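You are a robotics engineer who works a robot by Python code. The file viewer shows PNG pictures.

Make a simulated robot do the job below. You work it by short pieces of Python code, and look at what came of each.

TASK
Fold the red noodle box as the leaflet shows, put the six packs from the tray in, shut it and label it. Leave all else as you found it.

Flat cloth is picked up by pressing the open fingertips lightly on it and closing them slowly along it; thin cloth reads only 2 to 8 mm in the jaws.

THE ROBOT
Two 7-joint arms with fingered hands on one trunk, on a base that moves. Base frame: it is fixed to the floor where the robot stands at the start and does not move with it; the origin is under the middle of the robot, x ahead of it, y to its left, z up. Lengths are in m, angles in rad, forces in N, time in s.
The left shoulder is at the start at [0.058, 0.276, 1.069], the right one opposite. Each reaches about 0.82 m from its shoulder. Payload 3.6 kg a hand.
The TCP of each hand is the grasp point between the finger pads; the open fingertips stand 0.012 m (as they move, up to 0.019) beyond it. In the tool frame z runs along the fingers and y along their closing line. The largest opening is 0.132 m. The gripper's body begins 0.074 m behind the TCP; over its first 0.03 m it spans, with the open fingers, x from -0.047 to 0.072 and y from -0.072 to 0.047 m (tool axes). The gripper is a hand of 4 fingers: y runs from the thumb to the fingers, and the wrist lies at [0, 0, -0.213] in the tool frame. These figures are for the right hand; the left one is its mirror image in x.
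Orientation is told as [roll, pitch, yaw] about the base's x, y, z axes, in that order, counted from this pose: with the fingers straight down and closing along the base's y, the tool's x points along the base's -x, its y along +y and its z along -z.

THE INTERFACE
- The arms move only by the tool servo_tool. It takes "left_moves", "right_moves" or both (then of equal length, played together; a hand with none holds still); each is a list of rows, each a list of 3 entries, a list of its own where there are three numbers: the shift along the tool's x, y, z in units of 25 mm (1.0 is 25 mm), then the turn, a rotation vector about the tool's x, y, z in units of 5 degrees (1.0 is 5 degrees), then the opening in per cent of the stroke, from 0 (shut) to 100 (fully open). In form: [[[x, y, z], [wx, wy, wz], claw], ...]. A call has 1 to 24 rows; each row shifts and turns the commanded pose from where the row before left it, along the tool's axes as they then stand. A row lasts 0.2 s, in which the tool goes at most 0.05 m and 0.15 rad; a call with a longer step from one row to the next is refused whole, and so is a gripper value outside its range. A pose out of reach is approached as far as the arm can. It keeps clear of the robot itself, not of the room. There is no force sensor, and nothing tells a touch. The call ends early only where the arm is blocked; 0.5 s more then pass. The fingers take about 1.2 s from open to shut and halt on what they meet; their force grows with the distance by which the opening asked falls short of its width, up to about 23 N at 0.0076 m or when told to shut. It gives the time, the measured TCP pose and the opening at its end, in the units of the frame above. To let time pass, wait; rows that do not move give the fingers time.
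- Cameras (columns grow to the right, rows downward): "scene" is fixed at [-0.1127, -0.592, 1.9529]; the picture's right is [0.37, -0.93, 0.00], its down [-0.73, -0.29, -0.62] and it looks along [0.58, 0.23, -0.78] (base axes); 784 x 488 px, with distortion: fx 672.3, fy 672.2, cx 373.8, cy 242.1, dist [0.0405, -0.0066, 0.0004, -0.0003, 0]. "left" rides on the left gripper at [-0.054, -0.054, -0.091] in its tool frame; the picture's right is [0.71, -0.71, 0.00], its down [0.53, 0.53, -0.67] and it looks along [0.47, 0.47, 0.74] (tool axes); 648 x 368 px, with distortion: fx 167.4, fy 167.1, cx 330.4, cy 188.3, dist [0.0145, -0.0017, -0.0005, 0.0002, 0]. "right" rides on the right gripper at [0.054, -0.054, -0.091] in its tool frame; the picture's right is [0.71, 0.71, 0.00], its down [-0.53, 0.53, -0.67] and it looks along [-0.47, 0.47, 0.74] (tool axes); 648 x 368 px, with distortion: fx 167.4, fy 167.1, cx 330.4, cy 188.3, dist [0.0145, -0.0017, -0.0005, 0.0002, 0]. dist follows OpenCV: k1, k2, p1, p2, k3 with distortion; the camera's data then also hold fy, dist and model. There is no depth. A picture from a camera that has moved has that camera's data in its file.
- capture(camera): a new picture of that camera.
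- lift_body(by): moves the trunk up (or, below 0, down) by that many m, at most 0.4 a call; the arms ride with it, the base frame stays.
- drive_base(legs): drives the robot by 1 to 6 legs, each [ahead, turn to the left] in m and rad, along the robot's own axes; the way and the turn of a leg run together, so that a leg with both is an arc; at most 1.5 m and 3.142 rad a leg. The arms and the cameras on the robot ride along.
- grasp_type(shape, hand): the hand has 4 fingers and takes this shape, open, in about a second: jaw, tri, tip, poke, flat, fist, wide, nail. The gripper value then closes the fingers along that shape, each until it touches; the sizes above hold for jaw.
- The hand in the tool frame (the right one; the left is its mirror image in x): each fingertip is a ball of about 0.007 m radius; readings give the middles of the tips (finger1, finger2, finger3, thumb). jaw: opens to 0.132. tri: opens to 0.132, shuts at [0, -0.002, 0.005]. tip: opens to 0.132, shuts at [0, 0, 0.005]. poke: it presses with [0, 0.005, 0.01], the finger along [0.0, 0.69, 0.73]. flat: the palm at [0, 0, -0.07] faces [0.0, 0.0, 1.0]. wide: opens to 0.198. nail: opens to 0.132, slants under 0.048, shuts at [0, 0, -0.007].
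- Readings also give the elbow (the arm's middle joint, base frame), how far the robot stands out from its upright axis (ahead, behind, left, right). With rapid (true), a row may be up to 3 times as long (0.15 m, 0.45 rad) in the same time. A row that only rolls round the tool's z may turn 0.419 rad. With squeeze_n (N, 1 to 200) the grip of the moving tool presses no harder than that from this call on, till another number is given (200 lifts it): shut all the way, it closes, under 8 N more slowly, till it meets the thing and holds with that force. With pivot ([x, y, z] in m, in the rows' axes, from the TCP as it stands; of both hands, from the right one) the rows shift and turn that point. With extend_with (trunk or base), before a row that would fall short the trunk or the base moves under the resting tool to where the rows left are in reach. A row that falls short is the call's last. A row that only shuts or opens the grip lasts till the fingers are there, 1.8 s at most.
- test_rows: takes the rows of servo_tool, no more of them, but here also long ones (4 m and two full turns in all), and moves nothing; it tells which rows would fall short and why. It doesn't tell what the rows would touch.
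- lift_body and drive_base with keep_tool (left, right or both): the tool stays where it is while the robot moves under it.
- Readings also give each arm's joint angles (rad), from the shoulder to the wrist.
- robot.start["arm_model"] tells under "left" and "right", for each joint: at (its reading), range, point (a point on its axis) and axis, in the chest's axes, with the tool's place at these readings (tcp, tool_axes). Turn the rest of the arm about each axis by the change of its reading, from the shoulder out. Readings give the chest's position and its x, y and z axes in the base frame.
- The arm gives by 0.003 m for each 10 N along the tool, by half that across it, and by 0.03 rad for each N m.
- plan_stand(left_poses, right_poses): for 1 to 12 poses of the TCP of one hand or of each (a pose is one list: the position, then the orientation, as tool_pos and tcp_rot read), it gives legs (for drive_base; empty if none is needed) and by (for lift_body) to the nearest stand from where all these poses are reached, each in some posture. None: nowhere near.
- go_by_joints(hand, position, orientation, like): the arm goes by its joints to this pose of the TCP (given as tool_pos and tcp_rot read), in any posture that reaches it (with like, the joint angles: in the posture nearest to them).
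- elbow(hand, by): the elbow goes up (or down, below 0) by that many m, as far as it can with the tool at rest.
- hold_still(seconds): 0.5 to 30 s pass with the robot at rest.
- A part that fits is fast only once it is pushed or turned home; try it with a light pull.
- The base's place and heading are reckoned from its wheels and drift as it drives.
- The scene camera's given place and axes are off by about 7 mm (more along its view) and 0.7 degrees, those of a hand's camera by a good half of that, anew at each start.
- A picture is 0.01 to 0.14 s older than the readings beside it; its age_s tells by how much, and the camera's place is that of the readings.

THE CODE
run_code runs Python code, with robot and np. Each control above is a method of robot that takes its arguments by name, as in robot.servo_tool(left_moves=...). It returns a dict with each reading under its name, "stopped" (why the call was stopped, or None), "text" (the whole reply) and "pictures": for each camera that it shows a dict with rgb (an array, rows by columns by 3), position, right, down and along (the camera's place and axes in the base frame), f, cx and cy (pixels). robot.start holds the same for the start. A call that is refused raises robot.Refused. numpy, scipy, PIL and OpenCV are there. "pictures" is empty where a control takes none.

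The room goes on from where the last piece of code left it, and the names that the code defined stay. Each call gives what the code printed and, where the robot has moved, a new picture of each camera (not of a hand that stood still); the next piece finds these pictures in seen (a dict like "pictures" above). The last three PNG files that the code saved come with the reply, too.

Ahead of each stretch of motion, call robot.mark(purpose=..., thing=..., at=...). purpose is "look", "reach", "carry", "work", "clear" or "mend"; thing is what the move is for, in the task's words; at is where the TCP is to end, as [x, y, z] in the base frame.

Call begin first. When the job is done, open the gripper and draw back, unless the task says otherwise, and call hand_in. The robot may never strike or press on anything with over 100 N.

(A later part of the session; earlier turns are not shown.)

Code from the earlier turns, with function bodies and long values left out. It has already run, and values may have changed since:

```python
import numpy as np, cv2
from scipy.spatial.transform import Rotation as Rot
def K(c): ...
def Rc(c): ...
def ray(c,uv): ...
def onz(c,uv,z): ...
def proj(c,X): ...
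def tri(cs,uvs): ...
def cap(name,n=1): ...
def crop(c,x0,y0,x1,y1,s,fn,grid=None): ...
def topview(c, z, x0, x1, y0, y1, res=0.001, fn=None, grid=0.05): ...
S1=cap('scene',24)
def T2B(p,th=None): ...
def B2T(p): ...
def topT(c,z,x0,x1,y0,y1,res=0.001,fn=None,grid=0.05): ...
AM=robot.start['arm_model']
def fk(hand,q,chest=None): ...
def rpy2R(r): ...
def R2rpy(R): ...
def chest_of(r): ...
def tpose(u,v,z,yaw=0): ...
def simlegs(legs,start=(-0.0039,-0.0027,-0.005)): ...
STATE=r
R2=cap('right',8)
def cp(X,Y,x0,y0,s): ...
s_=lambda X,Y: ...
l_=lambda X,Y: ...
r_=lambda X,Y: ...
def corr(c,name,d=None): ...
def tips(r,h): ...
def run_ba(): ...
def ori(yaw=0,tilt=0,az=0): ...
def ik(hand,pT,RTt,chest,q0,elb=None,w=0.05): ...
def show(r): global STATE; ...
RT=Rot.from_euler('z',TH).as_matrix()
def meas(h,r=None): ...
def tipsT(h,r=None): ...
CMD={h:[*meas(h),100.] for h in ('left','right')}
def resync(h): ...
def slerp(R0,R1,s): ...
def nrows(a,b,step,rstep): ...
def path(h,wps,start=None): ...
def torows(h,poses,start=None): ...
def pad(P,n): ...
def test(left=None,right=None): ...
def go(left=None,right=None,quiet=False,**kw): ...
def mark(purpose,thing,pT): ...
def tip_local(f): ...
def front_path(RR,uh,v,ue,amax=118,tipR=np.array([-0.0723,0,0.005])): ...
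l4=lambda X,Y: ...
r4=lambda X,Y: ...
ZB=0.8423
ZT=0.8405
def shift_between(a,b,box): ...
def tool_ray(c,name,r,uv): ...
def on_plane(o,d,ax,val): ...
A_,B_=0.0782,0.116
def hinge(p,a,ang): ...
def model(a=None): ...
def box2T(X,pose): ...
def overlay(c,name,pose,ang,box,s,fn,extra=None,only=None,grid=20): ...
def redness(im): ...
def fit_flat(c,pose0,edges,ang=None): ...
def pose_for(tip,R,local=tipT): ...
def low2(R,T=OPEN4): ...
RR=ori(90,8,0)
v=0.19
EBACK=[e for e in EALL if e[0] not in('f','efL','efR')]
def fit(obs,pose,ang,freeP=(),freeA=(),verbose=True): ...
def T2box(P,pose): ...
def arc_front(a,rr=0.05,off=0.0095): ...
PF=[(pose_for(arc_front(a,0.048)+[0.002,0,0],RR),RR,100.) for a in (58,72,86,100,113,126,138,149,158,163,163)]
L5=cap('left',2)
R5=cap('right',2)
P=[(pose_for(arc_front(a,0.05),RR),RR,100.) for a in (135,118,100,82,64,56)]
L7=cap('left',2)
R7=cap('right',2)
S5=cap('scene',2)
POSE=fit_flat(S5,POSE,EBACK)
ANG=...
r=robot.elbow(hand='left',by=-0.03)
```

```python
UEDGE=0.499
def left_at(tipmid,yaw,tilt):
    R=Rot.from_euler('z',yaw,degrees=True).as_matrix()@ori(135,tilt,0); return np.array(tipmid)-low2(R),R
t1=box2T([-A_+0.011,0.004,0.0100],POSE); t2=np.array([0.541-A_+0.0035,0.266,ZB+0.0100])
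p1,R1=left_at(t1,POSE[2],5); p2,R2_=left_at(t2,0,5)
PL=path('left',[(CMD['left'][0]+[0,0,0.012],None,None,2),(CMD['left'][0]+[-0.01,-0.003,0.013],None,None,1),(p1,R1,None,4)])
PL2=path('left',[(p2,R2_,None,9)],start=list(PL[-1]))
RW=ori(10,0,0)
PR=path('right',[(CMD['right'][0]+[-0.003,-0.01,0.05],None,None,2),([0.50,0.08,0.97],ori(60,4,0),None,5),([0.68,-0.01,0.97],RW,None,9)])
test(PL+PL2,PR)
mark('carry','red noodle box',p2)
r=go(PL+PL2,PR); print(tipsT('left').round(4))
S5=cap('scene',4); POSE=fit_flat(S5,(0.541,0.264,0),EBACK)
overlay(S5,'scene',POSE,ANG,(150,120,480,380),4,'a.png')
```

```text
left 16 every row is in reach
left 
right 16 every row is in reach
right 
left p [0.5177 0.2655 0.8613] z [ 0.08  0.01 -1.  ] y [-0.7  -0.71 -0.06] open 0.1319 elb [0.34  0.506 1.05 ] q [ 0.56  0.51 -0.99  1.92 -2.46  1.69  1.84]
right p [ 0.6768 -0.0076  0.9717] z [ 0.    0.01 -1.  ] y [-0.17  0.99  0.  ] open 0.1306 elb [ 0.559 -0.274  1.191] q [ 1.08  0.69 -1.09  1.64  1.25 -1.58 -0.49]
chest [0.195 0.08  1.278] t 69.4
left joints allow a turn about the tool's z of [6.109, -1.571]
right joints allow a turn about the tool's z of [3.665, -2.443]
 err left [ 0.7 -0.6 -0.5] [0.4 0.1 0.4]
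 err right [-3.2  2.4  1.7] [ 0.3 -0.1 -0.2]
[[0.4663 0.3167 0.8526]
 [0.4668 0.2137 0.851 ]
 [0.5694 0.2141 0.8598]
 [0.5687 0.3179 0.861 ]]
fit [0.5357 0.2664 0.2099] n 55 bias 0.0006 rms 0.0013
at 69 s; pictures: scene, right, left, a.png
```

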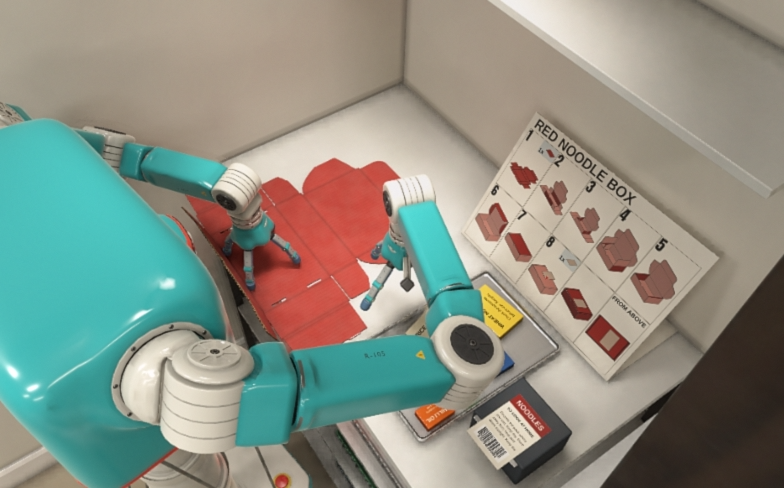

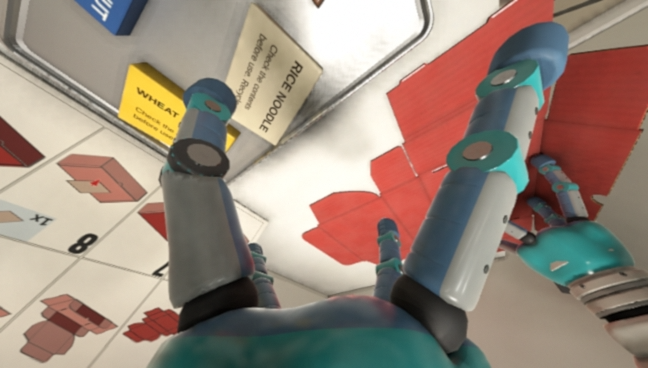

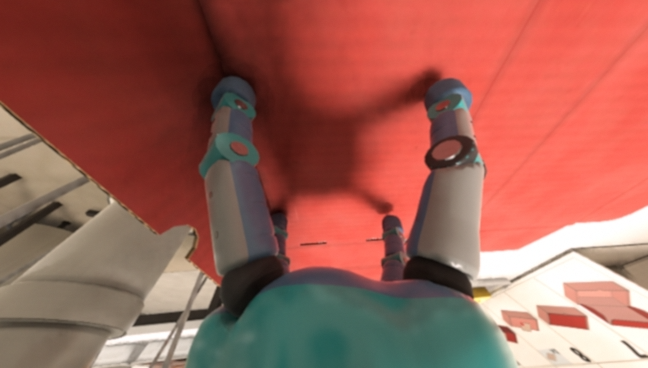

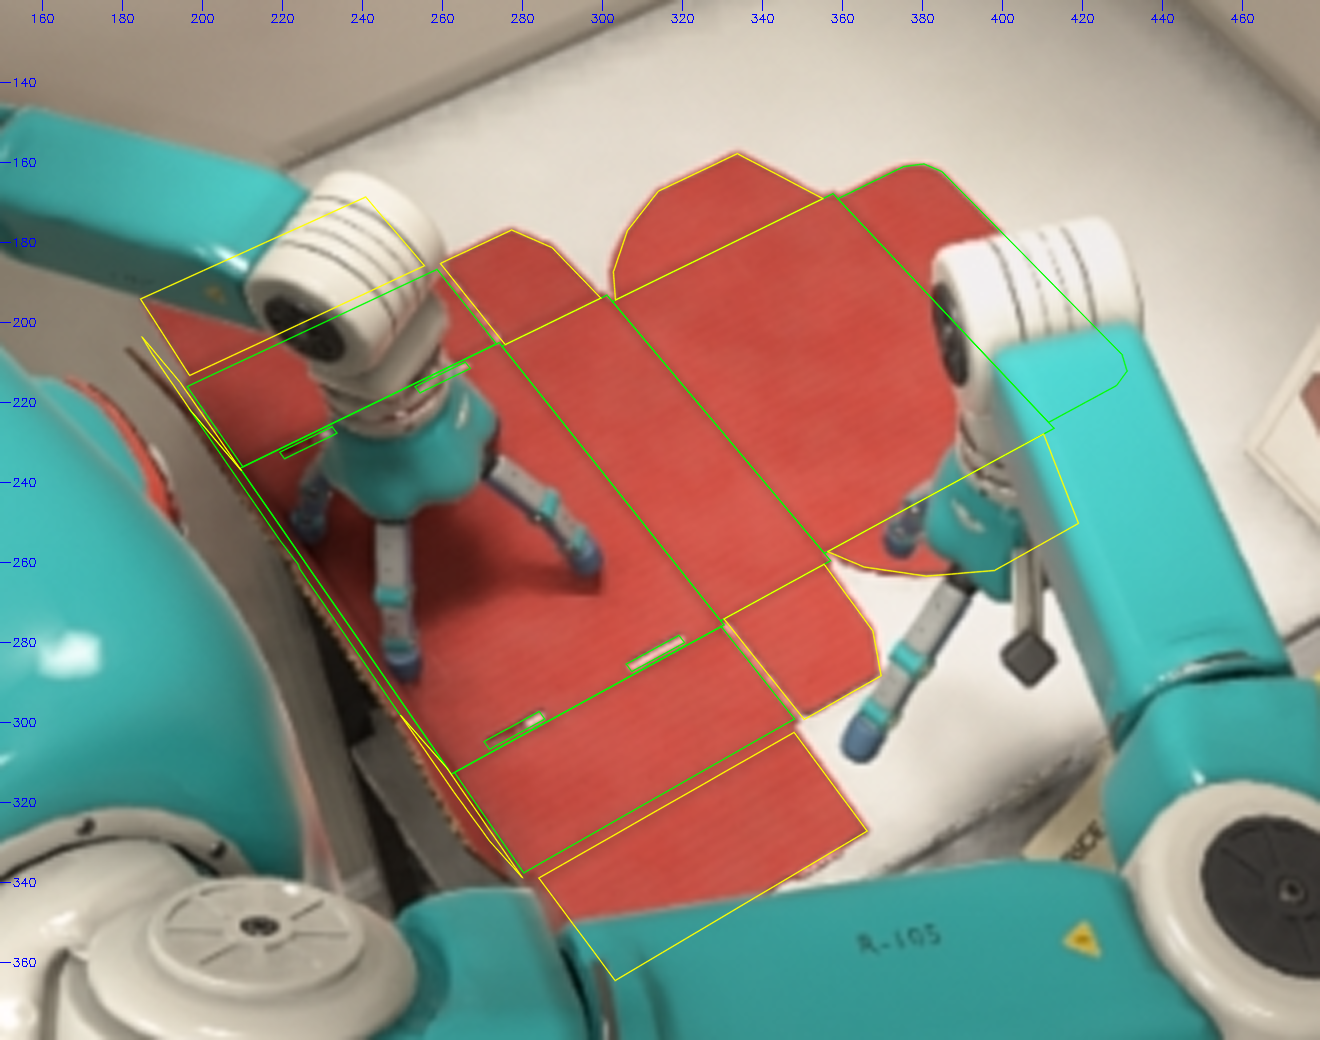

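```python
def jac(hand,q,chest):
    p0,R0,_=fk(hand,q,chest); J=np.zeros((6,7))
    for i in range(7):
        d=np.zeros(7); d[i]=1e-5; p,R,_=fk(hand,q+d,chest); J[:3,i]=(p-p0)/1e-5; J[3:,i]=Rot.from_matrix(R@R0.T).as_rotvec()/1e-5
    return J,p0,R0
def simarm(hand,q,poses,chest=None,W=None):
    chest=chest or chest_of(STATE); q=np.array(q,float); out=[]; W=np.ones(7) if W is None else W
    for pT,RTt,_ in poses:
        for it in range(4):
            J,p,R=jac(hand,q,chest); e=np.r_[T2B(pT)-p,Rot.from_matrix(RT@RTt@R.T).as_rotvec()]
            Jw=J*W; q=q+W*(Jw.T@np.linalg.solve(Jw@Jw.T+1e-6*np.eye(6),e))
        out.append((q.copy(),B2T(fk(hand,q,chest)[2][3])))
    return out
o=simarm('left',[0.71,0.18,-0.55,1.21,-2.65,1.63,1.27],PL+PL2); print(o[-1][0].round(2),o[-1][1].round(3))
o=simarm('right',[1.17,0.01,-1.58,1.63,0.96,-1.48,-1.06],PR); print(o[-1][0].round(2),o[-1][1].round(3))
print(STATE['stands out'],STATE['robot x, y, heading'])
Lc=cap('left',2); Rc_=cap('right',2)
overlay(Lc,'left',POSE,{'f':68},(0,0,648,368),2,'b.png')
```

```text
[ 0.31  0.28 -0.68  1.91 -2.76  1.87  1.5 ] [0.283 0.443 0.996]
[ 1.08  0.68 -1.1   1.62  1.25 -1.58 -0.51] [ 0.56  -0.273  1.191]
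[0.57, 0.254, 0.465, 0.475] [0.2095, -0.0378, -0.443]
at 69 s; pictures: b.png
```

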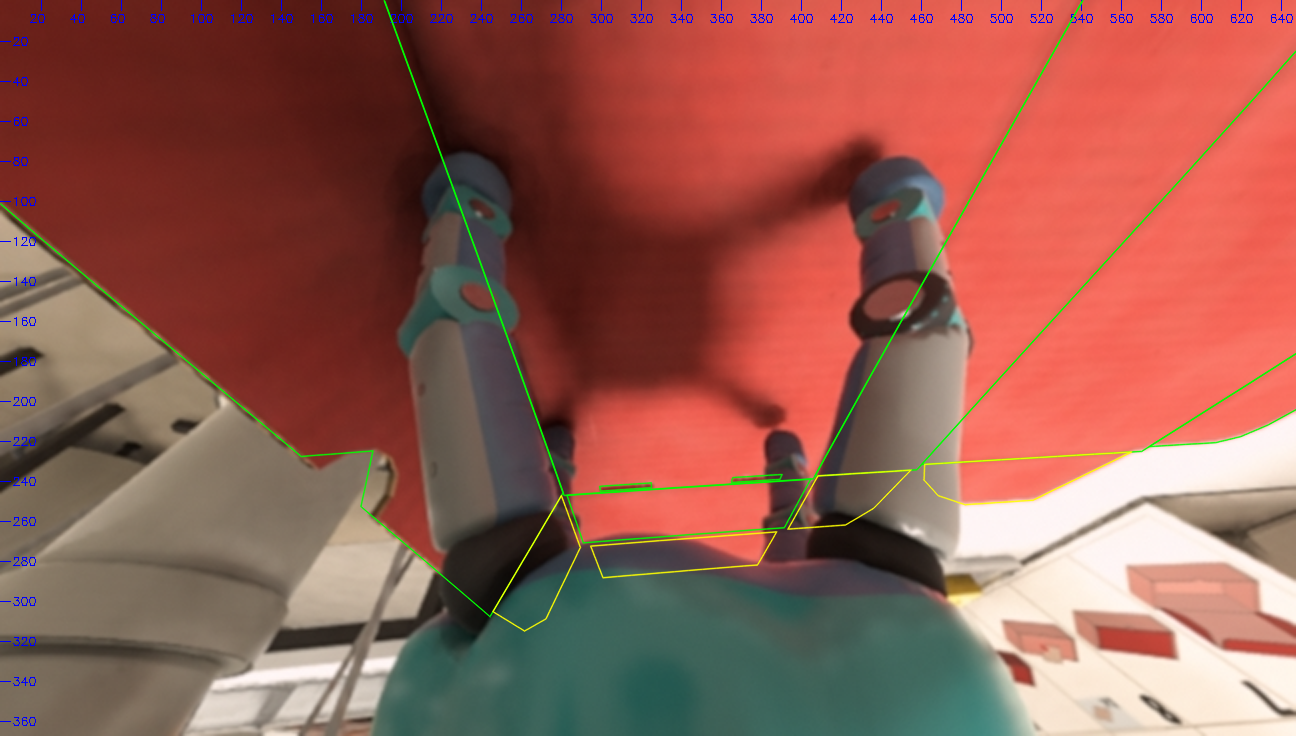

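```python
def vline(obs):
    A=[];b=[]
    for c,n,uv in obs:
        cc=corr(c,n); d=B2T(ray(cc,[uv])[0]); o=B2T(cc['position']); nn=np.array([-d[1],d[0]]); nn/=np.linalg.norm(nn); A.append(nn); b.append(nn@o[:2])
    return np.linalg.lstsq(np.array(A),np.array(b),rcond=None)[0]
crop(S5,380,20,430,110,10,'a.png',10)
print('corner',vline([(S5,'scene',(403.5,55)),(R2,'right',(326,287))]))
cs=corr(S1,'scene')
print('table left edge',B2T(onz(cs,[(193,174.5),(300,127.5),(399,85)],ZT)).round(3))
print('skirting foot',B2T(onz(cs,[(152,409),(248,355.5)],0)).round(3))
for h in (0.08,0.1,0.12): print('skirting top back',h,B2T(onz(cs,[(130,397.5),(243,335.5)],h)).round(3))
def family(hand,p,R,q0,chest=None,n=9):
    chest=chest or chest_of(STATE); q=simarm(hand,q0,[(p,R,0)]*2,chest)[-1][0]; out=[]
    for sgn in (1,-1):
        qq=q.copy()
        for k in range(n):
            J,_,_=jac(hand,qq,chest); nv=np.linalg.svd(J)[2][-1]; nv*=sgn*np.sign(nv[2]); qq=simarm(hand,qq+0.2*nv,[(p,R,0)],chest)[-1][0]; out.append(qq)
    out.append(q); out.sort(key=lambda x:x[2])
    rg=np.array(AM[hand]['range'])
    for qq in out:
        m=np.minimum(qq-rg[:,0],rg[:,1]-qq)
        if m.min()>0: print('  ',qq.round(2),B2T(fk(hand,qq,chest)[2][3]).round(3),'margin %.2f j%d'%(m.min(),m.argmin()+1))
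for tilt in (5,25):
    p,R=left_at([0.4665,0.266,0.845],0,tilt); print(tilt); family('left',p,R,STATE['left_joint angles'],n=5)
```

```text
corner [1.22923901 0.74381526]
table left edge [[0.507 0.571 0.84 ]
 [0.789 0.57  0.84 ]
 [1.082 0.565 0.84 ]]
skirting foot [[0.176 0.569 0.   ]
 [0.505 0.566 0.   ]]
skirting top back 0.08 [[0.14  0.595 0.08 ]
 [0.515 0.594 0.08 ]]
skirting top back 0.1 [[0.141 0.582 0.1  ]
 [0.512 0.581 0.1  ]]
skirting top back 0.12 [[0.142 0.57  0.12 ]
 [0.509 0.569 0.12 ]]
5
   [ 1.04  0.67 -1.56  1.91 -2.18  1.25  2.2 ] [0.425 0.527 1.168] margin 0.60 j4
   [ 0.94  0.66 -1.44  1.91 -2.23  1.34  2.14] [0.409 0.53  1.143] margin 0.60 j4
   [ 0.83  0.64 -1.33  1.91 -2.28  1.42  2.06] [0.391 0.53  1.119] margin 0.58 j5
   [ 0.74  0.61 -1.21  1.91 -2.34  1.51  1.99] [0.373 0.526 1.095] margin 0.50 j6
   [ 0.64  0.57 -1.1   1.91 -2.4   1.58  1.91] [0.355 0.517 1.072] margin 0.42 j6
   [ 0.55  0.52 -0.99  1.9  -2.47  1.66  1.82] [0.337 0.506 1.05 ] margin 0.35 j6
   [ 0.47  0.46 -0.89  1.9  -2.55  1.72  1.73] [0.319 0.49  1.031] margin 0.28 j6
   [ 0.4   0.39 -0.8   1.9  -2.64  1.78  1.63] [0.302 0.472 1.014] margin 0.22 j5
   [ 0.33  0.31 -0.71  1.89 -2.73  1.83  1.53] [0.286 0.45  1.   ] margin 0.13 j5
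   [ 0.27  0.23 -0.63  1.89 -2.83  1.87  1.42] [0.271 0.427 0.988] margin 0.03 j5
25
   [ 0.99  0.71 -1.67  2.15 -2.7   1.35  2.51] [0.411 0.54  1.158] margin 0.16 j5
   [ 0.88  0.71 -1.55  2.15 -2.73  1.4   2.4 ] [0.39  0.545 1.134] margin 0.14 j5
   [ 0.77  0.7  -1.44  2.15 -2.76  1.44  2.3 ] [0.369 0.547 1.111] margin 0.11 j5
   [ 0.66  0.68 -1.32  2.15 -2.79  1.48  2.19] [0.347 0.545 1.088] margin 0.07 j5
   [ 0.56  0.65 -1.21  2.15 -2.83  1.52  2.08] [0.324 0.539 1.066] margin 0.03 j5
at 69 s; pictures: a.png
```

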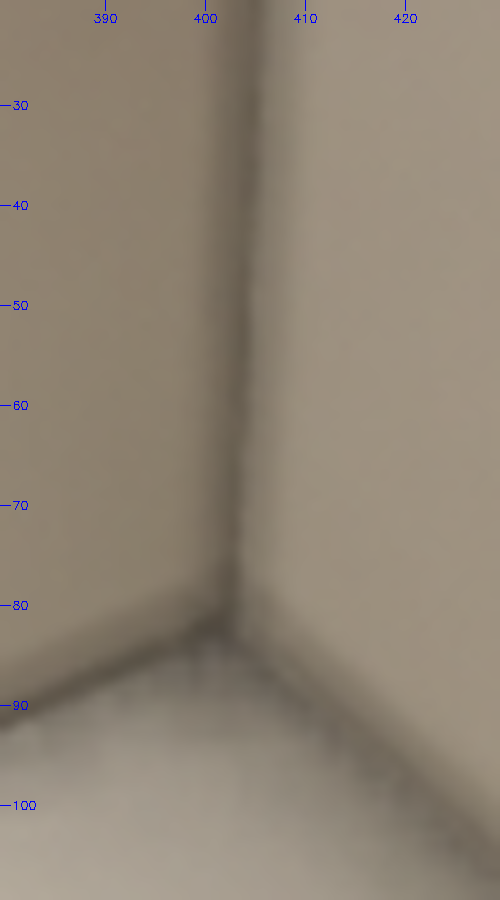

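```python
qA=np.array(STATE['left_joint angles'])
qB0=qA.copy(); qB0[4]+=np.pi; qB0[5]*=-1; qB0[6]-=np.pi
for tilt in (5,25):
    p,R=left_at([0.4665,0.266,0.845],0,tilt); print(tilt)
    qq=simarm('left',qB0,[(p,R,0)]*2)[-1][0]
    q_,err,pts=ik('left',p,R,chest_of(STATE),qq,(0.27,0.42,0.98),0.02); family('left',p,R,q_,n=4)
```

```text
5
   [ 0.53  0.5  -0.96  1.9   0.64 -1.68 -1.35] [0.331 0.501 1.044] margin 0.33 j6
   [ 0.45  0.43 -0.87  1.9   0.56 -1.74 -1.44] [0.314 0.485 1.026] margin 0.27 j6
   [ 0.38  0.36 -0.77  1.9   0.47 -1.8  -1.54] [0.297 0.466 1.009] margin 0.21 j6
   [ 0.31  0.29 -0.69  1.89  0.38 -1.84 -1.65] [0.281 0.444 0.996] margin 0.16 j6
   [ 0.25  0.2  -0.61  1.89  0.28 -1.88 -1.75] [0.267 0.42  0.986] margin 0.13 j6
   [ 0.2   0.12 -0.53  1.89  0.17 -1.9  -1.87] [0.254 0.394 0.978] margin 0.11 j6
   [ 0.15  0.03 -0.46  1.88  0.07 -1.91 -1.98] [0.244 0.367 0.974] margin 0.09 j6
   [ 0.11 -0.06 -0.39  1.88 -0.04 -1.92 -2.1 ] [0.235 0.34  0.973] margin 0.09 j6
   [ 0.08 -0.16 -0.33  1.88 -0.15 -1.9  -2.21] [0.228 0.311 0.975] margin 0.10 j6
25
   [ 0.49  0.62 -1.14  2.14  0.28 -1.54 -1.14] [0.308 0.532 1.051] margin 0.37 j4
   [ 0.39  0.57 -1.04  2.14  0.23 -1.57 -1.26] [0.285 0.519 1.031] margin 0.37 j4
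   [ 0.3   0.51 -0.94  2.14  0.18 -1.6  -1.38] [0.262 0.503 1.013] margin 0.38 j4
   [ 0.21  0.43 -0.85  2.13  0.12 -1.62 -1.5 ] [0.24  0.482 0.997] margin 0.38 j4
   [ 0.13  0.35 -0.77  2.13  0.05 -1.63 -1.63] [0.219 0.458 0.984] margin 0.38 j6
   [ 0.05  0.26 -0.69  2.13 -0.01 -1.63 -1.75] [0.2   0.43  0.975] margin 0.38 j6
   [-0.01  0.17 -0.62  2.12 -0.08 -1.62 -1.88] [0.183 0.4   0.969] margin 0.38 j6
   [-0.08  0.07 -0.55  2.12 -0.14 -1.61 -2.01] [0.168 0.368 0.966] margin 0.39 j4
   [-0.14 -0.04 -0.49  2.12 -0.21 -1.59 -2.14] [0.157 0.334 0.968] margin 0.36 j2
at 69 s; pictures: none, as the robot has not moved
```

```python
ch=chest_of(STATE)
pUp=np.array([0.60,0.215,0.93]); RUp=ori(135,12,0)
PLu=path('left',[(CMD['left'][0]+[0.035,-0.015,0.008],None,None,2),(pUp,RUp,None,3)])
qS=simarm('left',qA,PLu)[-1]; print(qS[0].round(2),qS[1].round(3)); qS=qS[0]
pE,RE=left_at([0.50,0.264,0.875],0,24)
qE,err,pts=ik('left',pE,RE,ch,qB0,(0.22,0.40,0.98),0.02); qE=simarm('left',qE,[(pE,RE,0)])[-1][0]; print(qE.round(2),pts[3].round(3))
def jpath(hand,q0,q1,n=11,show_=True):
    a=B2T(fk(hand,q0,ch)[0]); b=B2T(fk(hand,q1,ch)[0]); dev=0
    for s in np.linspace(0,1,n):
        p,R,pts=fk(hand,q0+(q1-q0)*s,ch); p=B2T(p); t=np.clip((p-a)@(b-a)/((b-a)@(b-a)),0,1); d=np.linalg.norm(p-a-t*(b-a)); dev=max(dev,d)
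        if show_: print('  ',p.round(3),(RT.T@R)[:,2].round(2),'elb',B2T(pts[3]).round(3),'dev %.3f'%d)
    return dev
print(jpath('left',qS,qE))
qM=(qS+qE)/2
print(jpath('left',qS,qM,show_=False),jpath('left',qM,qE,show_=False))
```

```text
[ 0.78  0.36 -0.93  1.77 -2.46  1.73  1.84] [0.405 0.456 1.082]
[ 0.13  0.13 -0.57  2.08 -0.01 -1.74 -1.88] [0.231 0.396 0.973]
   [0.6   0.215 0.93 ] [ 0.21 -0.   -0.98] elb [0.405 0.456 1.082] dev 0.000
   [0.571 0.117 0.946] [ 0.12 -0.47 -0.88] elb [0.391 0.452 1.066] dev 0.104
   [0.55  0.043 1.006] [ 0.07 -0.82 -0.57] elb [0.376 0.447 1.051] dev 0.194
   [0.552 0.012 1.09 ] [ 0.12 -0.98 -0.15] elb [0.36  0.442 1.037] dev 0.263
   [0.58  0.027 1.166] [ 0.3  -0.93  0.22] elb [0.343 0.437 1.024] dev 0.302
   [0.626 0.08  1.206] [ 0.57 -0.7   0.43] elb [0.325 0.431 1.013] dev 0.308
   [0.672 0.148 1.194] [ 0.82 -0.41  0.4 ] elb [0.307 0.425 1.002] dev 0.282
   [0.696 0.212 1.135] [ 0.98 -0.14  0.14] elb [0.289 0.418 0.993] dev 0.227
   [0.684 0.253 1.048] [ 0.97  0.02 -0.26] elb [0.27  0.411 0.985] dev 0.150
   [0.63  0.268 0.961] [ 0.76  0.06 -0.64] elb [0.25  0.404 0.979] dev 0.069
   [0.545 0.264 0.9  ] [ 0.41 -0.   -0.91] elb [0.231 0.396 0.973] dev 0.000
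0.308271528058573
0.1398399725297762 0.13047750058241517
at 69 s; pictures: none, as the robot has not moved
```

```python
from scipy.optimize import minimize
def jsamples(q0,q1,n=7): return [fk('left',q0+(q1-q0)*s,ch) for s in np.linspace(0,1,n)]
def cost(qM,rep=False):
    S=jsamples(qS,qM)+jsamples(qM,qE)[1:]
    P=np.array([B2T(s[0]) for s in S]); E=np.array([B2T(s[2][3]) for s in S])
    L=np.linalg.norm(np.diff(P,axis=0),axis=1).sum()
    pen=np.maximum(0,0.16-P[:,1]).sum()+np.maximum(0,P[:,1]-0.40).sum()+np.maximum(0,E[:,1]-0.46).sum()+np.maximum(0,0.94-P[1:-1,2]).sum()+np.maximum(0,0.36-E[:,1]).sum()+np.maximum(0,0.97-E[:,2]).sum()+np.maximum(0,0.56-P[1:-1,0]).sum()
    return L+10*pen+0.03*(np.abs(qM-qS).max()+np.abs(qM-qE).max())
best=None
for q5 in (-2.2,-1.2,-0.4):
    x0=(qS+qE)/2; x0[4]=q5; x0[2]=-0.3; x0[6]=0
    def f(x): q=np.r_[x,-(x[4]-qS[4])+qS[6]-0.6]; return cost(q)
    s=minimize(f,x0[:6],method='Powell',options=dict(maxfev=500,xtol=0.02,ftol=0.002))
    q=np.r_[s.x,-(s.x[4]-qS[4])+qS[6]-0.6]; print(s.fun,q.round(2))
    if best is None or s.fun<best[0]: best=(s.fun,q)
qM=best[1]; print(jpath('left',qS,qM,7),jpath('left',qM,qE,7))
```

```text
0.8935326781502576 [ 0.34  0.22 -0.01  1.56 -1.59  0.94  0.37]
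0.900432484839095 [ 0.38  0.24 -0.14  1.76 -1.96  1.25  0.74]
0.883885192224428 [ 0.49  0.26 -0.06  1.5  -1.7   1.22  0.48]
   [0.6   0.215 0.93 ] [ 0.21 -0.   -0.98] elb [0.405 0.456 1.082] dev 0.000
   [0.609 0.198 0.94 ] [ 0.14 -0.21 -0.97] elb [0.396 0.455 1.073] dev 0.020
   [0.622 0.188 0.957] [ 0.12 -0.41 -0.9 ] elb [0.386 0.454 1.063] dev 0.036
   [0.64  0.186 0.979] [ 0.13 -0.6  -0.79] elb [0.376 0.453 1.053] dev 0.046
   [0.662 0.197 1.004] [ 0.19 -0.75 -0.63] elb [0.364 0.453 1.044] dev 0.045
   [0.686 0.222 1.03 ] [ 0.3  -0.85 -0.44] elb [0.352 0.452 1.035] dev 0.031
   [0.708 0.264 1.053] [ 0.43 -0.87 -0.25] elb [0.339 0.451 1.026] dev 0.000
   [0.708 0.264 1.053] [ 0.43 -0.87 -0.25] elb [0.339 0.451 1.026] dev 0.000
   [0.734 0.254 1.134] [ 0.64 -0.75  0.18] elb [0.322 0.443 1.014] dev 0.086
   [0.748 0.288 1.176] [ 0.81 -0.43  0.4 ] elb [0.305 0.435 1.003] dev 0.132
   [0.752 0.332 1.151] [ 0.95 -0.07  0.3 ] elb [0.287 0.426 0.994] dev 0.127
   [0.732 0.345 1.068] [ 0.99  0.14 -0.08] elb [0.269 0.416 0.986] dev 0.086
   [0.664 0.315 0.968] [ 0.81  0.12 -0.57] elb [0.25  0.406 0.979] dev 0.060
   [0.545 0.264 0.9  ] [ 0.41 -0.   -0.91] elb [0.231 0.396 0.973] dev 0.000
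0.045731415330279634 0.13202858021409744
at 69 s; pictures: none, as the robot has not moved
```

```python
def gbj(hand,q):
    p,R,_=fk(hand,q,chest_of(STATE))
    r=robot.go_by_joints(hand=hand,position=[float(x) for x in p],orientation=[float(x) for x in R2rpy(R)],like=[float(x) for x in q]); show(r); resync(hand); return r
mark('reach','red noodle box',pE)
r=go(PLu)
try:
    r=gbj('left',qM)
    r=gbj('left',qE)
except robot.Refused as e: print('refused',e)
```

```text
left p [0.6013 0.2133 0.9279] z [ 0.2   0.   -0.98] y [-0.69 -0.71 -0.15] open 0.1319 elb [0.414 0.459 1.095] q [ 0.83  0.39 -0.99  1.77 -2.41  1.7   1.89]
right p [ 0.6769 -0.0081  0.972 ] z [ 0.    0.01 -1.  ] y [-0.17  0.99  0.  ] open 0.1306 elb [ 0.563 -0.277  1.19 ] q [ 1.08  0.69 -1.09  1.64  1.25 -1.58 -0.49]
chest [0.194 0.08  1.278] t 71.7
left joints allow a turn about the tool's z of [5.411, -1.396]
 err left [ 1.3 -1.7 -2.1] [0.1 0.2 0.3]
left p [0.7071 0.264  1.0536] z [ 0.43 -0.87 -0.25] y [-0.9  -0.43 -0.03] open 0.1319 elb [0.341 0.465 1.029] q [ 0.49  0.3  -0.1   1.51 -1.66  1.18  0.49]
right p [ 0.6774 -0.0104  0.9719] z [ 0.    0.01 -1.  ] y [-0.17  0.99  0.  ] open 0.1306 elb [ 0.563 -0.277  1.19 ] q [ 1.08  0.69 -1.09  1.64  1.25 -1.58 -0.49]
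chest [0.195 0.08  1.278] t 73.9
left p [0.5437 0.2646 0.9006] z [ 0.41  0.   -0.91] y [-0.64 -0.71 -0.29] open 0.1319 elb [0.229 0.392 0.971] q [ 0.12  0.12 -0.56  2.09 -0.02 -1.74 -1.9 ]
right p [ 0.6771 -0.0103  0.972 ] z [ 0.    0.01 -1.  ] y [-0.17  0.99  0.  ] open 0.1306 elb [ 0.563 -0.277  1.19 ] q [ 1.08  0.69 -1.09  1.64  1.25 -1.58 -0.49]
chest [0.194 0.08  1.278] t 78.1
at 78 s; pictures: scene, left
```

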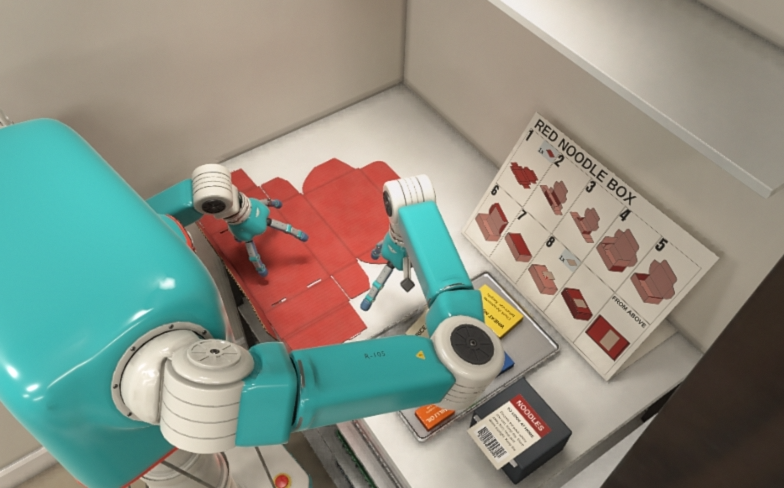

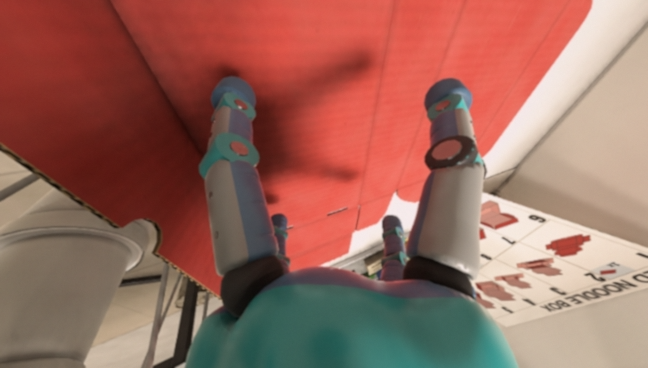

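```python
Lc=cap('left',2)
_,ANG=fit([(Lc,'left','f',('e',4),(40,171)),(Lc,'left','f',('e',1),(190,277))],POSE,{'f':70},(),('f',))
def lever_tip(al,X=-0.066,h=0.0105):
    a=np.radians(al); d=POSE[0]+X-UEDGE
    return np.array([UEDGE+d*np.cos(a)-h*np.sin(a),POSE[1],ZT+d*np.sin(a)+h*np.cos(a)])
PLv=path('left',[(left_at(lever_tip(0)+[0.002,0,0.008],0,24)[0],left_at([0,0,0],0,24)[1],None,3)])
for al in (0,4,8,12,16,20,23):
    p,R=left_at(lever_tip(al),0,24+al*0.4); PLv.append((p,R,100.))
mark('work','back wall of the red noodle box',PLv[-1][0])
r=go(PLv); print(tipsT('left').round(4))
S5=cap('scene',2); R5=cap('right',2)
def lever_pose(al):
    a=np.radians(al); d=POSE[0]-UEDGE
    return (UEDGE+d*np.cos(a)-0.0018*np.sin(a),POSE[1],POSE[2],-al,d*np.sin(a))
overlay(S5,'scene',lever_pose(23),ANG,(150,100,480,380),4,'a.png')
overlay(R5,'right',lever_pose(23),ANG,(200,0,648,368),3,'b.png')
```

```text
pose [0.5357 0.2664 0.2099] {'f': 70.4} res 0.2
left p [0.509  0.2662 0.8723] z [ 0.54 -0.   -0.84] y [-0.6  -0.71 -0.38] open 0.1309 elb [0.153 0.415 0.97 ] q [-0.09  0.22 -0.67  2.17 -0.17 -1.46 -1.84]
right p [ 0.6768 -0.0104  0.9721] z [ 0.    0.01 -1.  ] y [-0.17  0.99  0.  ] open 0.1306 elb [ 0.563 -0.277  1.19 ] q [ 1.08  0.69 -1.09  1.64  1.25 -1.58 -0.49]
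chest [0.195 0.08  1.277] t 80.5
left joints allow a turn about the tool's z of [3.491, -0.873]
 err left [ 0.9 -0.4  1.3] [-0.1  0.3 -0.2]
[[0.469  0.3175 0.8407]
 [0.4684 0.2147 0.8395]
 [0.5547 0.2143 0.8955]
 [0.5549 0.3181 0.8958]]
at 80 s; pictures: scene, left, a.png, b.png
```

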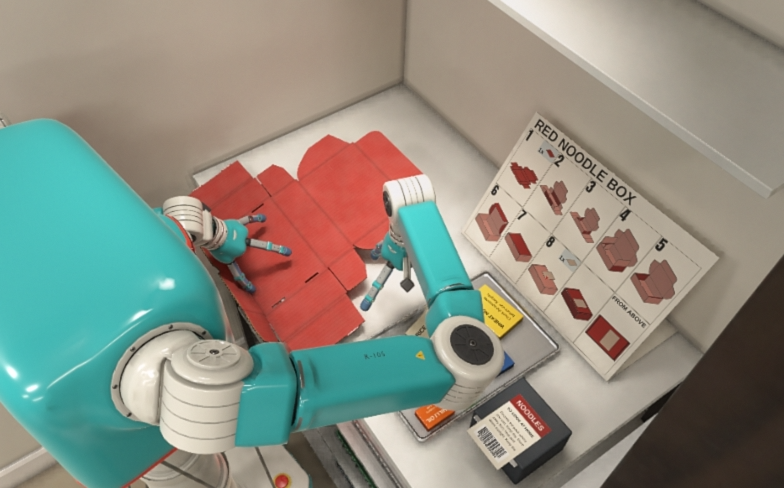

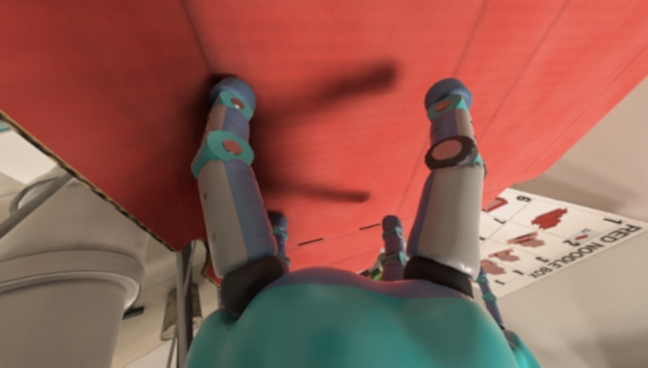

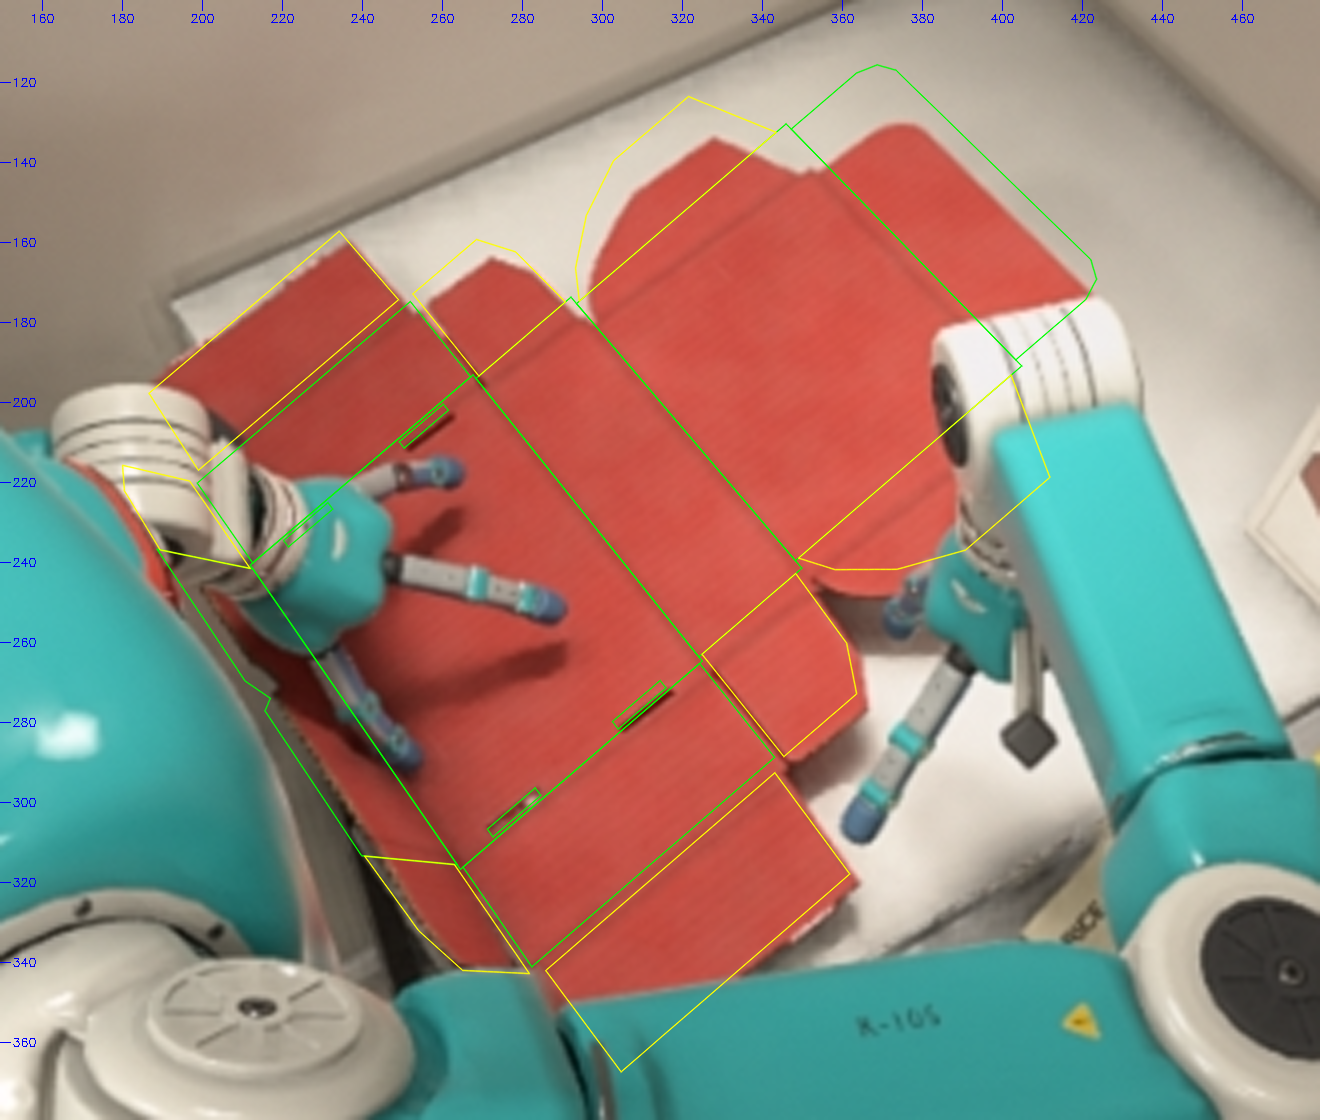

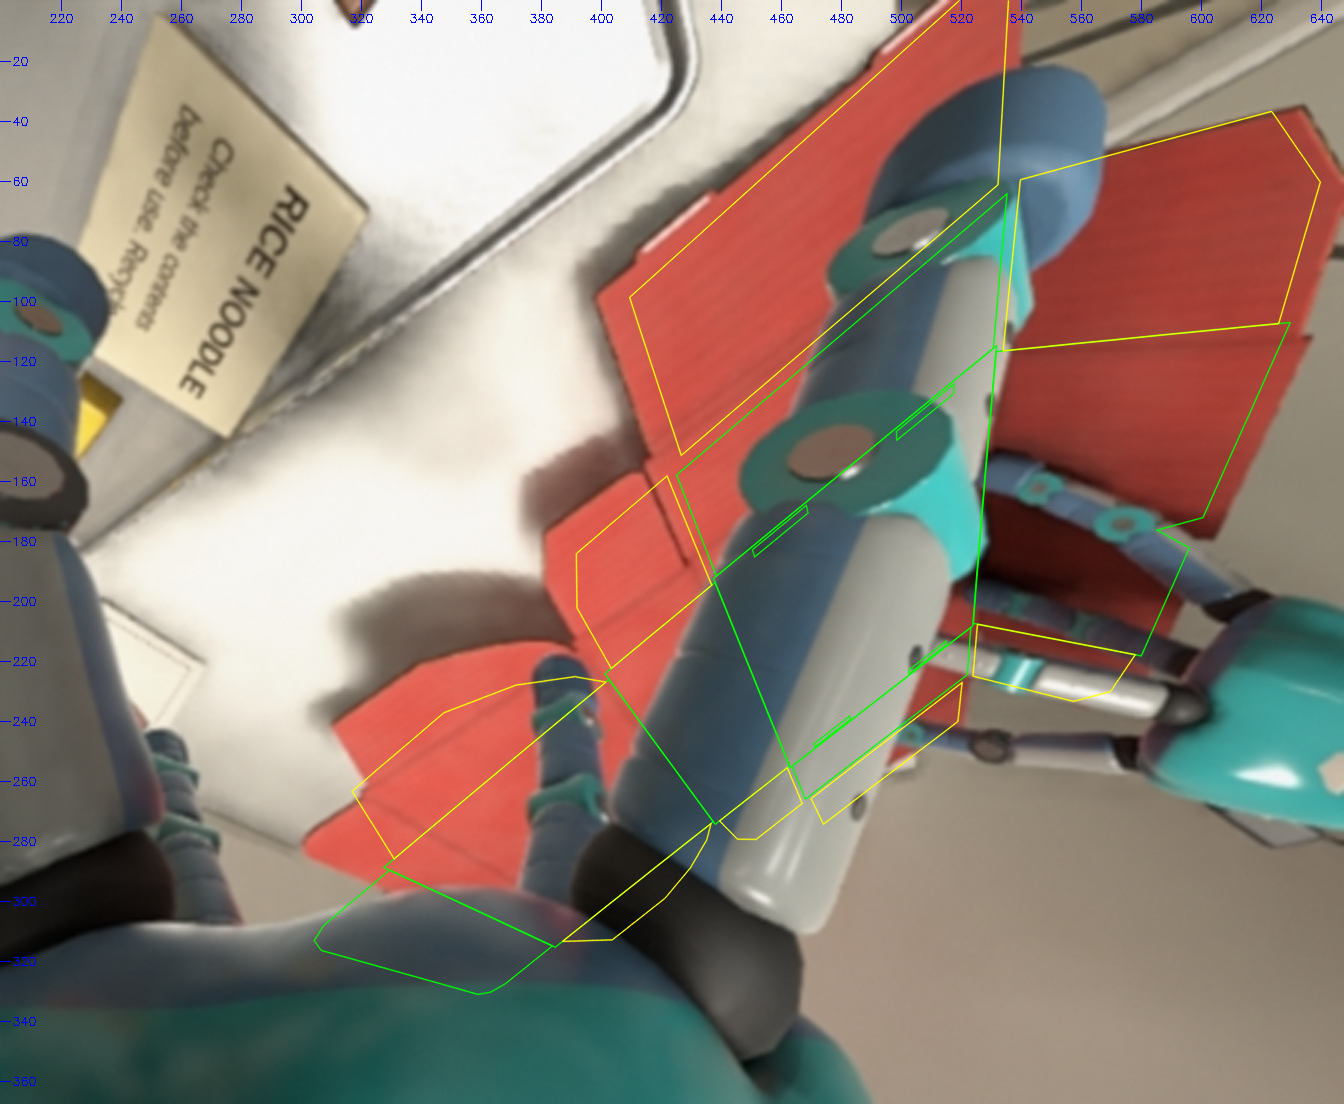

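```python
a4=lambda X,Y:cp(X,Y,150,100,4); b3=lambda X,Y:cp(X,Y,200,0,3)
obs=[(S5,'scene','dL',4,a4(712,137)),(S5,'scene','ebL',2,a4(491,258)),(S5,'scene','ebR',2,a4(868,711)),(S5,'scene','iR',2,a4(860,882)),(S5,'scene','iL',2,a4(347,241)),(S5,'scene','l',2,a4(812,169)),(S5,'scene','t',('e',3),a4(1010,209)),
(S5,'scene','sRa',1,a4(672,692)),(R5,'right','dR',4,b3(331,725)),(R5,'right','ebR',2,b3(544,533)),(R5,'right','iR',2,b3(596,297)),(R5,'right','ebR',1,b3(640,472))]
PLV,AL=fit(obs,lever_pose(20),ANG,(0,1,2,3,4),('b','l'))
M=model(AL)
for k,i in (('dR',3),('dR',4),('ebR',1),('ebR',2),('b',1),('b',0),('iR',2),('t',3)): print(k,i,box2T(M[k][i],PLV).round(3))
```

```text
pose [ 5.41100e-01  2.65400e-01  4.51900e-01 -2.97668e+01 -3.80000e-03] {'b': -17.9, 'l': 3.5} res 1.0
dR 3 [0.739 0.101 0.909]
dR 4 [0.792 0.101 0.923]
ebR 1 [0.612 0.079 0.878]
ebR 2 [0.657 0.079 0.887]
b 1 [0.675 0.154 0.891]
b 0 [0.61  0.153 0.877]
iR 2 [0.604 0.008 0.873]
t 3 [0.878 0.182 0.947]
at 80 s; pictures: none, as the robot has not moved
```

```python
def hand_spheres(hand,p,R,op,shape='jaw'):
    f=op/100; S=[]
    ip=lambda a,b,c: np.interp(f,[0,0.5,1],[a,b,c])
    J=np.array([[0.033,-0.076],[ip(0.038,0.054,0.0587),ip(-0.031,-0.0365,-0.039)],[ip(0.02,0.046,0.069),ip(-0.009,-0.013,-0.014)],[ip(0.007,0.04,0.073),0.005]])
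    for k,(cx,cy) in enumerate([(1,0),(0,1),(-1,0),(0,-1)]):
        Jk=J
        if shape in('tip','nail') and k in(0,2): Jk=np.array([[0.033,-0.076],[0.066,-0.047],[0.085,-0.026],[0.096,-0.009]])
        for j in range(3):
            for s in np.linspace(0,1,4)[(1 if j else 0):]:
                r_,z=Jk[j]+(Jk[j+1]-Jk[j])*s; S.append((r_*cx,r_*cy,z,0.0075 if j==2 else 0.0095,'f%d'%(k+1)))
    for z in (-0.088,-0.105):
        for a in np.arange(0,360,30): S.append((0.032*np.cos(np.radians(a)),0.032*np.sin(np.radians(a)),z,0.016,'body'))
    for z in (-0.13,-0.16,-0.19): S.append((0,0,z,0.04,'neck'))
    S.append((0,0,-0.215,0.055,'wrist'))
    S.append((0.057,-0.057,-0.098,0.02,'cam')); S.append((0.042,-0.042,-0.108,0.012,'cam'))
    C=np.array([s[:3] for s in S]); 
    if hand=='left': C[:,0]*=-1
    return p+C@R.T,np.array([s[3] for s in S]),[s[4] for s in S]
def poly_dist(C,poly):
    n=np.cross(poly[1]-poly[0],poly[-1]-poly[0]); n/=np.linalg.norm(n)
    ex=(poly[1]-poly[0])/np.linalg.norm(poly[1]-poly[0]); ey=np.cross(n,ex)
    P2=(poly-poly[0])@np.c_[ex,ey]; Q=(C-poly[0])@np.c_[ex,ey]; h=(C-poly[0])@n
    d=np.array([-cv2.pointPolygonTest((P2*1000).astype(np.float32),(float(a*1000),float(b*1000)),True)/1000 for a,b in Q])
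    return np.sqrt(np.maximum(d,0)**2+h**2)
def clear(hand,pose3,bpose,ang,shape='jaw',lim=0.012):
    C,rad,nm=hand_spheres(hand,*pose3,shape); out={}
    for k,poly in model(ang).items():
        if k[0]=='s': continue
        d=poly_dist(C,box2T(poly,bpose))-rad-0.001; i=d.argmin()
        if d[i]<lim: out[k]='%s %.0f'%(nm[i],d[i]*1000)
    d=np.where(C[:,0]>UEDGE-rad,C[:,2]-rad-ZT,1); i=d.argmin()
    if d[i]<lim: out['table']='%s %.0f'%(nm[i],d[i]*1000)
    d=np.where((C[:,1]<-0.017+rad)&(C[:,1]>-0.23)&(C[:,0]>0.55)&(C[:,0]<0.89),C[:,2]-rad-0.87,1); i=d.argmin()
    if d[i]<lim: out['packs']='%s %.0f'%(nm[i],d[i]*1000)
    d=0.582-C[:,1]-rad; i=d.argmin()
    if d[i]<0.02: out['wall']='%s %.0f'%(nm[i],d[i]*1000)
    return out
def aim(az,el,camdir,hand='right'):
    """tool z toward azimuth az, el deg below level; the camera stands out toward camdir"""
    a,e=np.radians(az),np.radians(el); z=np.array([np.cos(a)*np.cos(e),np.sin(a)*np.cos(e),-np.sin(e)])
    c=np.array(camdir,float); c-=z*(c@z); c/=np.linalg.norm(c); w=np.cross(z,c)
    if hand=='right': x=(c+w)/np.sqrt(2); y=(w-c)/np.sqrt(2)
    else: x=(-c+w)/np.sqrt(2); y=(-c-w)/np.sqrt(2)
    return np.c_[x,y,z]
print(np.linalg.det(aim(95,20,(1,0,0.4))),np.linalg.det(aim(95,20,(1,0,0.4),'left')))
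best=None
for al in np.arange(17,24,0.5):
    a=dict(ANG); M=None
    p_,a_=fit(obs,lever_pose(al),ANG,(),('b','l'),verbose=False); M=model(a_)
    e=np.mean([np.linalg.norm(proj(corr(c,n),T2B(box2T(M[pn][vi],p_)))[0]-uv) for c,n,pn,vi,uv in obs if not isinstance(vi,tuple)])
    if best is None or e<best[0]: best=(e,al,a_)
print(best); AL=best[2]
RI=aim(96,17,(1,0,0.4))
for al in (28,31):
  for u in (0.71,0.725):
    print(al,u,[clear('right',(np.array([u,v_,0.884]),RI,0),lever_pose(al),AL) for v_ in (0.06,0.13,0.2)])
for p in ([0.725,0.06,0.895],[0.72,0.2,0.884],[0.66,0.2,0.895]):
    q,err,pts=ik('right',p,RI,ch,np.array([1,0.2,-0.8,1,1.2,-1.5,2.0])); print(q.round(2),round(err,4),pts[3].round(3),pts[5].round(3))
```

```text
1.0000000000000002 1.0
(np.float64(1.1741436162552215), np.float64(17.0), {'f': np.float64(70.38709138070136), 'b': np.float64(-4.424193064883494), 'l': np.float64(3.30577710283073)})
28 0.71 [{'table': 'f2 10', 'packs': 'f2 -8'}, {'table': 'f2 10'}, {'b': 'f3 12', 'l': 'f3 8', 'dR': 'body -12', 'table': 'f2 10'}]
28 0.725 [{'table': 'f2 10', 'packs': 'f2 -8'}, {'table': 'f2 10'}, {'dR': 'body -7', 'table': 'f2 10'}]
31 0.71 [{'table': 'f2 10', 'packs': 'f2 -8'}, {'table': 'f2 10'}, {'dR': 'body -1', 'table': 'f2 10'}]
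31 0.725 [{'table': 'f2 10', 'packs': 'f2 -8'}, {'table': 'f2 10'}, {'dR': 'body 5', 'table': 'f2 10'}]
[ 0.64  0.25 -0.22  0.74  1.71 -1.33  1.83] 0.0 [ 0.481 -0.207  1.053] [ 0.746 -0.142  0.957]
[ 0.94 -0.03 -0.23  0.2   1.76 -1.15  1.6 ] 0.0057 [ 0.513 -0.095  1.111] [ 0.736 -0.004  0.95 ]
[ 0.55  0.04 -0.36  0.95  1.56 -1.08  2.01] 0.0 [ 0.442 -0.15   1.026] [ 0.681 -0.002  0.957]
at 80 s; pictures: none, as the robot has not moved
```

```python
RI=aim(93,17,(1,0,0.4))
CMD['right'][0]=meas('right')[0]
PLv=[]
for al in np.linspace(25,38,5):
    p,R=left_at(lever_tip(al),0,33+(al-23)*0.75); PLv.append((p,R,100.))
PR=path('right',[([0.70,0.015,0.945],slerp(CMD['right'][1],RI,0.6),0,11),([0.705,0.055,0.905],RI,0,8)])
PLfull=[(CMD['left'][0],CMD['left'][1],100.)]*10+PLv
test(PLv,PR+path('right',[([0.705,0.11,0.886],None,None,3),([0.705,0.195,0.886],None,None,4)],start=list(PR[-1])))
print([ (i,clear('right',P,lever_pose(30),AL)) for i,P in enumerate(PR) if clear('right',P,lever_pose(30),AL)])
o=simarm('right',STATE['right_joint angles'],PR); print(o[-1][0].round(2),o[-1][1].round(3))
o=simarm('left',STATE['left_joint angles'],PLv); print(o[-1][0].round(2),o[-1][1].round(3))
```

```text
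left 5 every row is in reach
left 
right 26 every row is in reach
right 
[]
[ 1.04  0.68 -1.73  1.06  0.28  0.83 -1.88] [ 0.547 -0.28   1.162]
[-0.21  0.28 -0.73  2.18 -0.35 -1.18 -1.75] [0.114 0.421 0.975]
at 80 s; pictures: scene
```

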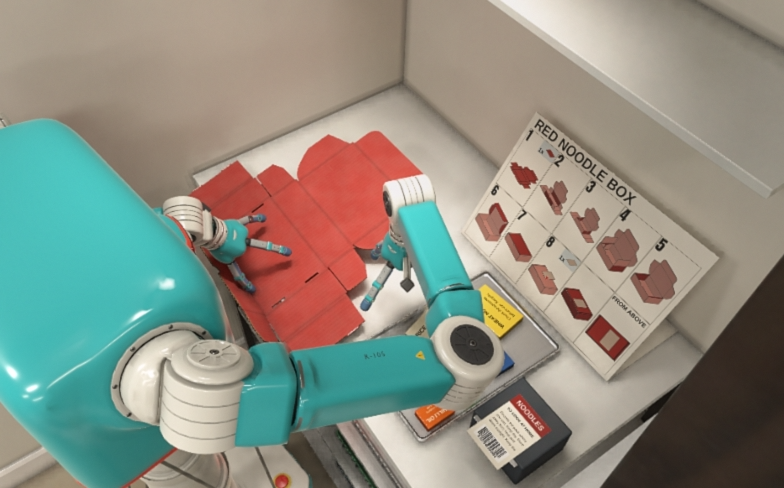

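```python
def lower(hand,q,dz):
    p,R,pts=fk(hand,q,ch); pT=B2T(p); RTt=RT.T@R; z0=pts[3][2]; qq=np.array(q,float)
    for k in range(100):
        J,_,_=jac(hand,qq,ch); nv=np.linalg.svd(J)[2][-1]
        if (fk(hand,qq+0.01*nv,ch)[2][3][2]-fk(hand,qq,ch)[2][3][2])*dz<0: nv=-nv
        qq=simarm(hand,qq+0.04*nv,[(pT,RTt,0)])[-1][0]
        if abs(fk(hand,qq,ch)[2][3][2]-z0)>=abs(dz): break
    return qq
PRin=path('right',[([0.705,0.11,0.886],None,None,3),([0.705,0.195,0.886],None,None,4)],start=list(PR[-1]))
for dz in (-0.06,-0.1):
    q0=lower('right',STATE['right_joint angles'],dz); print(dz,q0.round(2))
    o=simarm('right',q0,PR+PRin)
    for i in range(0,len(o),3): print('   ',o[i][0].round(2),o[i][1].round(3))
    print('   ',o[-1][0].round(2),o[-1][1].round(3))
```

```text
-0.06 [ 0.89  0.55 -0.79  1.64  1.03 -1.82 -0.6 ]
    [ 0.86  0.58 -0.81  1.7   0.98 -1.75 -0.69] [ 0.532 -0.269  1.128]
    [ 0.78  0.68 -0.87  1.88  0.82 -1.49 -0.96] [ 0.514 -0.306  1.122]
    [ 0.69  0.79 -0.91  1.96  0.71 -1.13 -1.27] [ 0.49  -0.344  1.119]
    [ 0.64  0.89 -0.98  1.91  0.74 -0.68 -1.67] [ 0.474 -0.372  1.126]
    [ 0.84  0.96 -1.35  1.74  1.08 -0.13 -2.2 ] [ 0.502 -0.371  1.17 ]
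    [ 1.22  0.81 -2.    1.45  0.98  0.53 -2.12] [ 0.559 -0.304  1.224]
    [ 1.2   0.62 -2.1   1.06  0.72  0.92 -2.1 ] [ 0.566 -0.252  1.193]
    [ 1.17  0.45 -2.08  0.9   0.73  0.89 -2.06] [ 0.563 -0.207  1.166]
    [ 1.17  0.28 -2.07  0.75  0.74  0.85 -1.99] [ 0.555 -0.156  1.153]
    [ 1.17  0.22 -2.07  0.67  0.74  0.85 -1.95] [ 0.549 -0.137  1.147]
-0.1 [ 0.77  0.39 -0.56  1.63  0.8  -1.99 -0.74]
    [ 0.74  0.42 -0.59  1.7   0.77 -1.91 -0.83] [ 0.508 -0.241  1.084]
    [ 0.64  0.54 -0.66  1.87  0.69 -1.63 -1.11] [ 0.488 -0.282  1.076]
    [ 0.54  0.65 -0.7   1.95  0.65 -1.26 -1.45] [ 0.462 -0.324  1.073]
    [ 0.48  0.77 -0.75  1.9   0.78 -0.82 -1.89] [ 0.445 -0.358  1.082]
    [ 0.6   0.87 -1.    1.73  1.28 -0.36 -2.59] [ 0.466 -0.371  1.116]
    [ 0.53  0.71 -0.83  1.45  2.04 -0.59 -3.8 ] [ 0.456 -0.338  1.076]
    [ 0.59  0.5  -0.69  1.05  2.16 -1.01 -4.4 ] [ 0.474 -0.277  1.06 ]
    [ 0.65  0.36 -0.72  0.9   2.14 -0.97 -4.45] [ 0.483 -0.228  1.056]
    [ 0.74  0.21 -0.74  0.74  2.13 -0.92 -4.48] [ 0.493 -0.175  1.063]
    [ 0.77  0.15 -0.74  0.66  2.13 -0.92 -4.5 ] [ 0.496 -0.153  1.069]
at 80 s; pictures: none, as the robot has not moved
```

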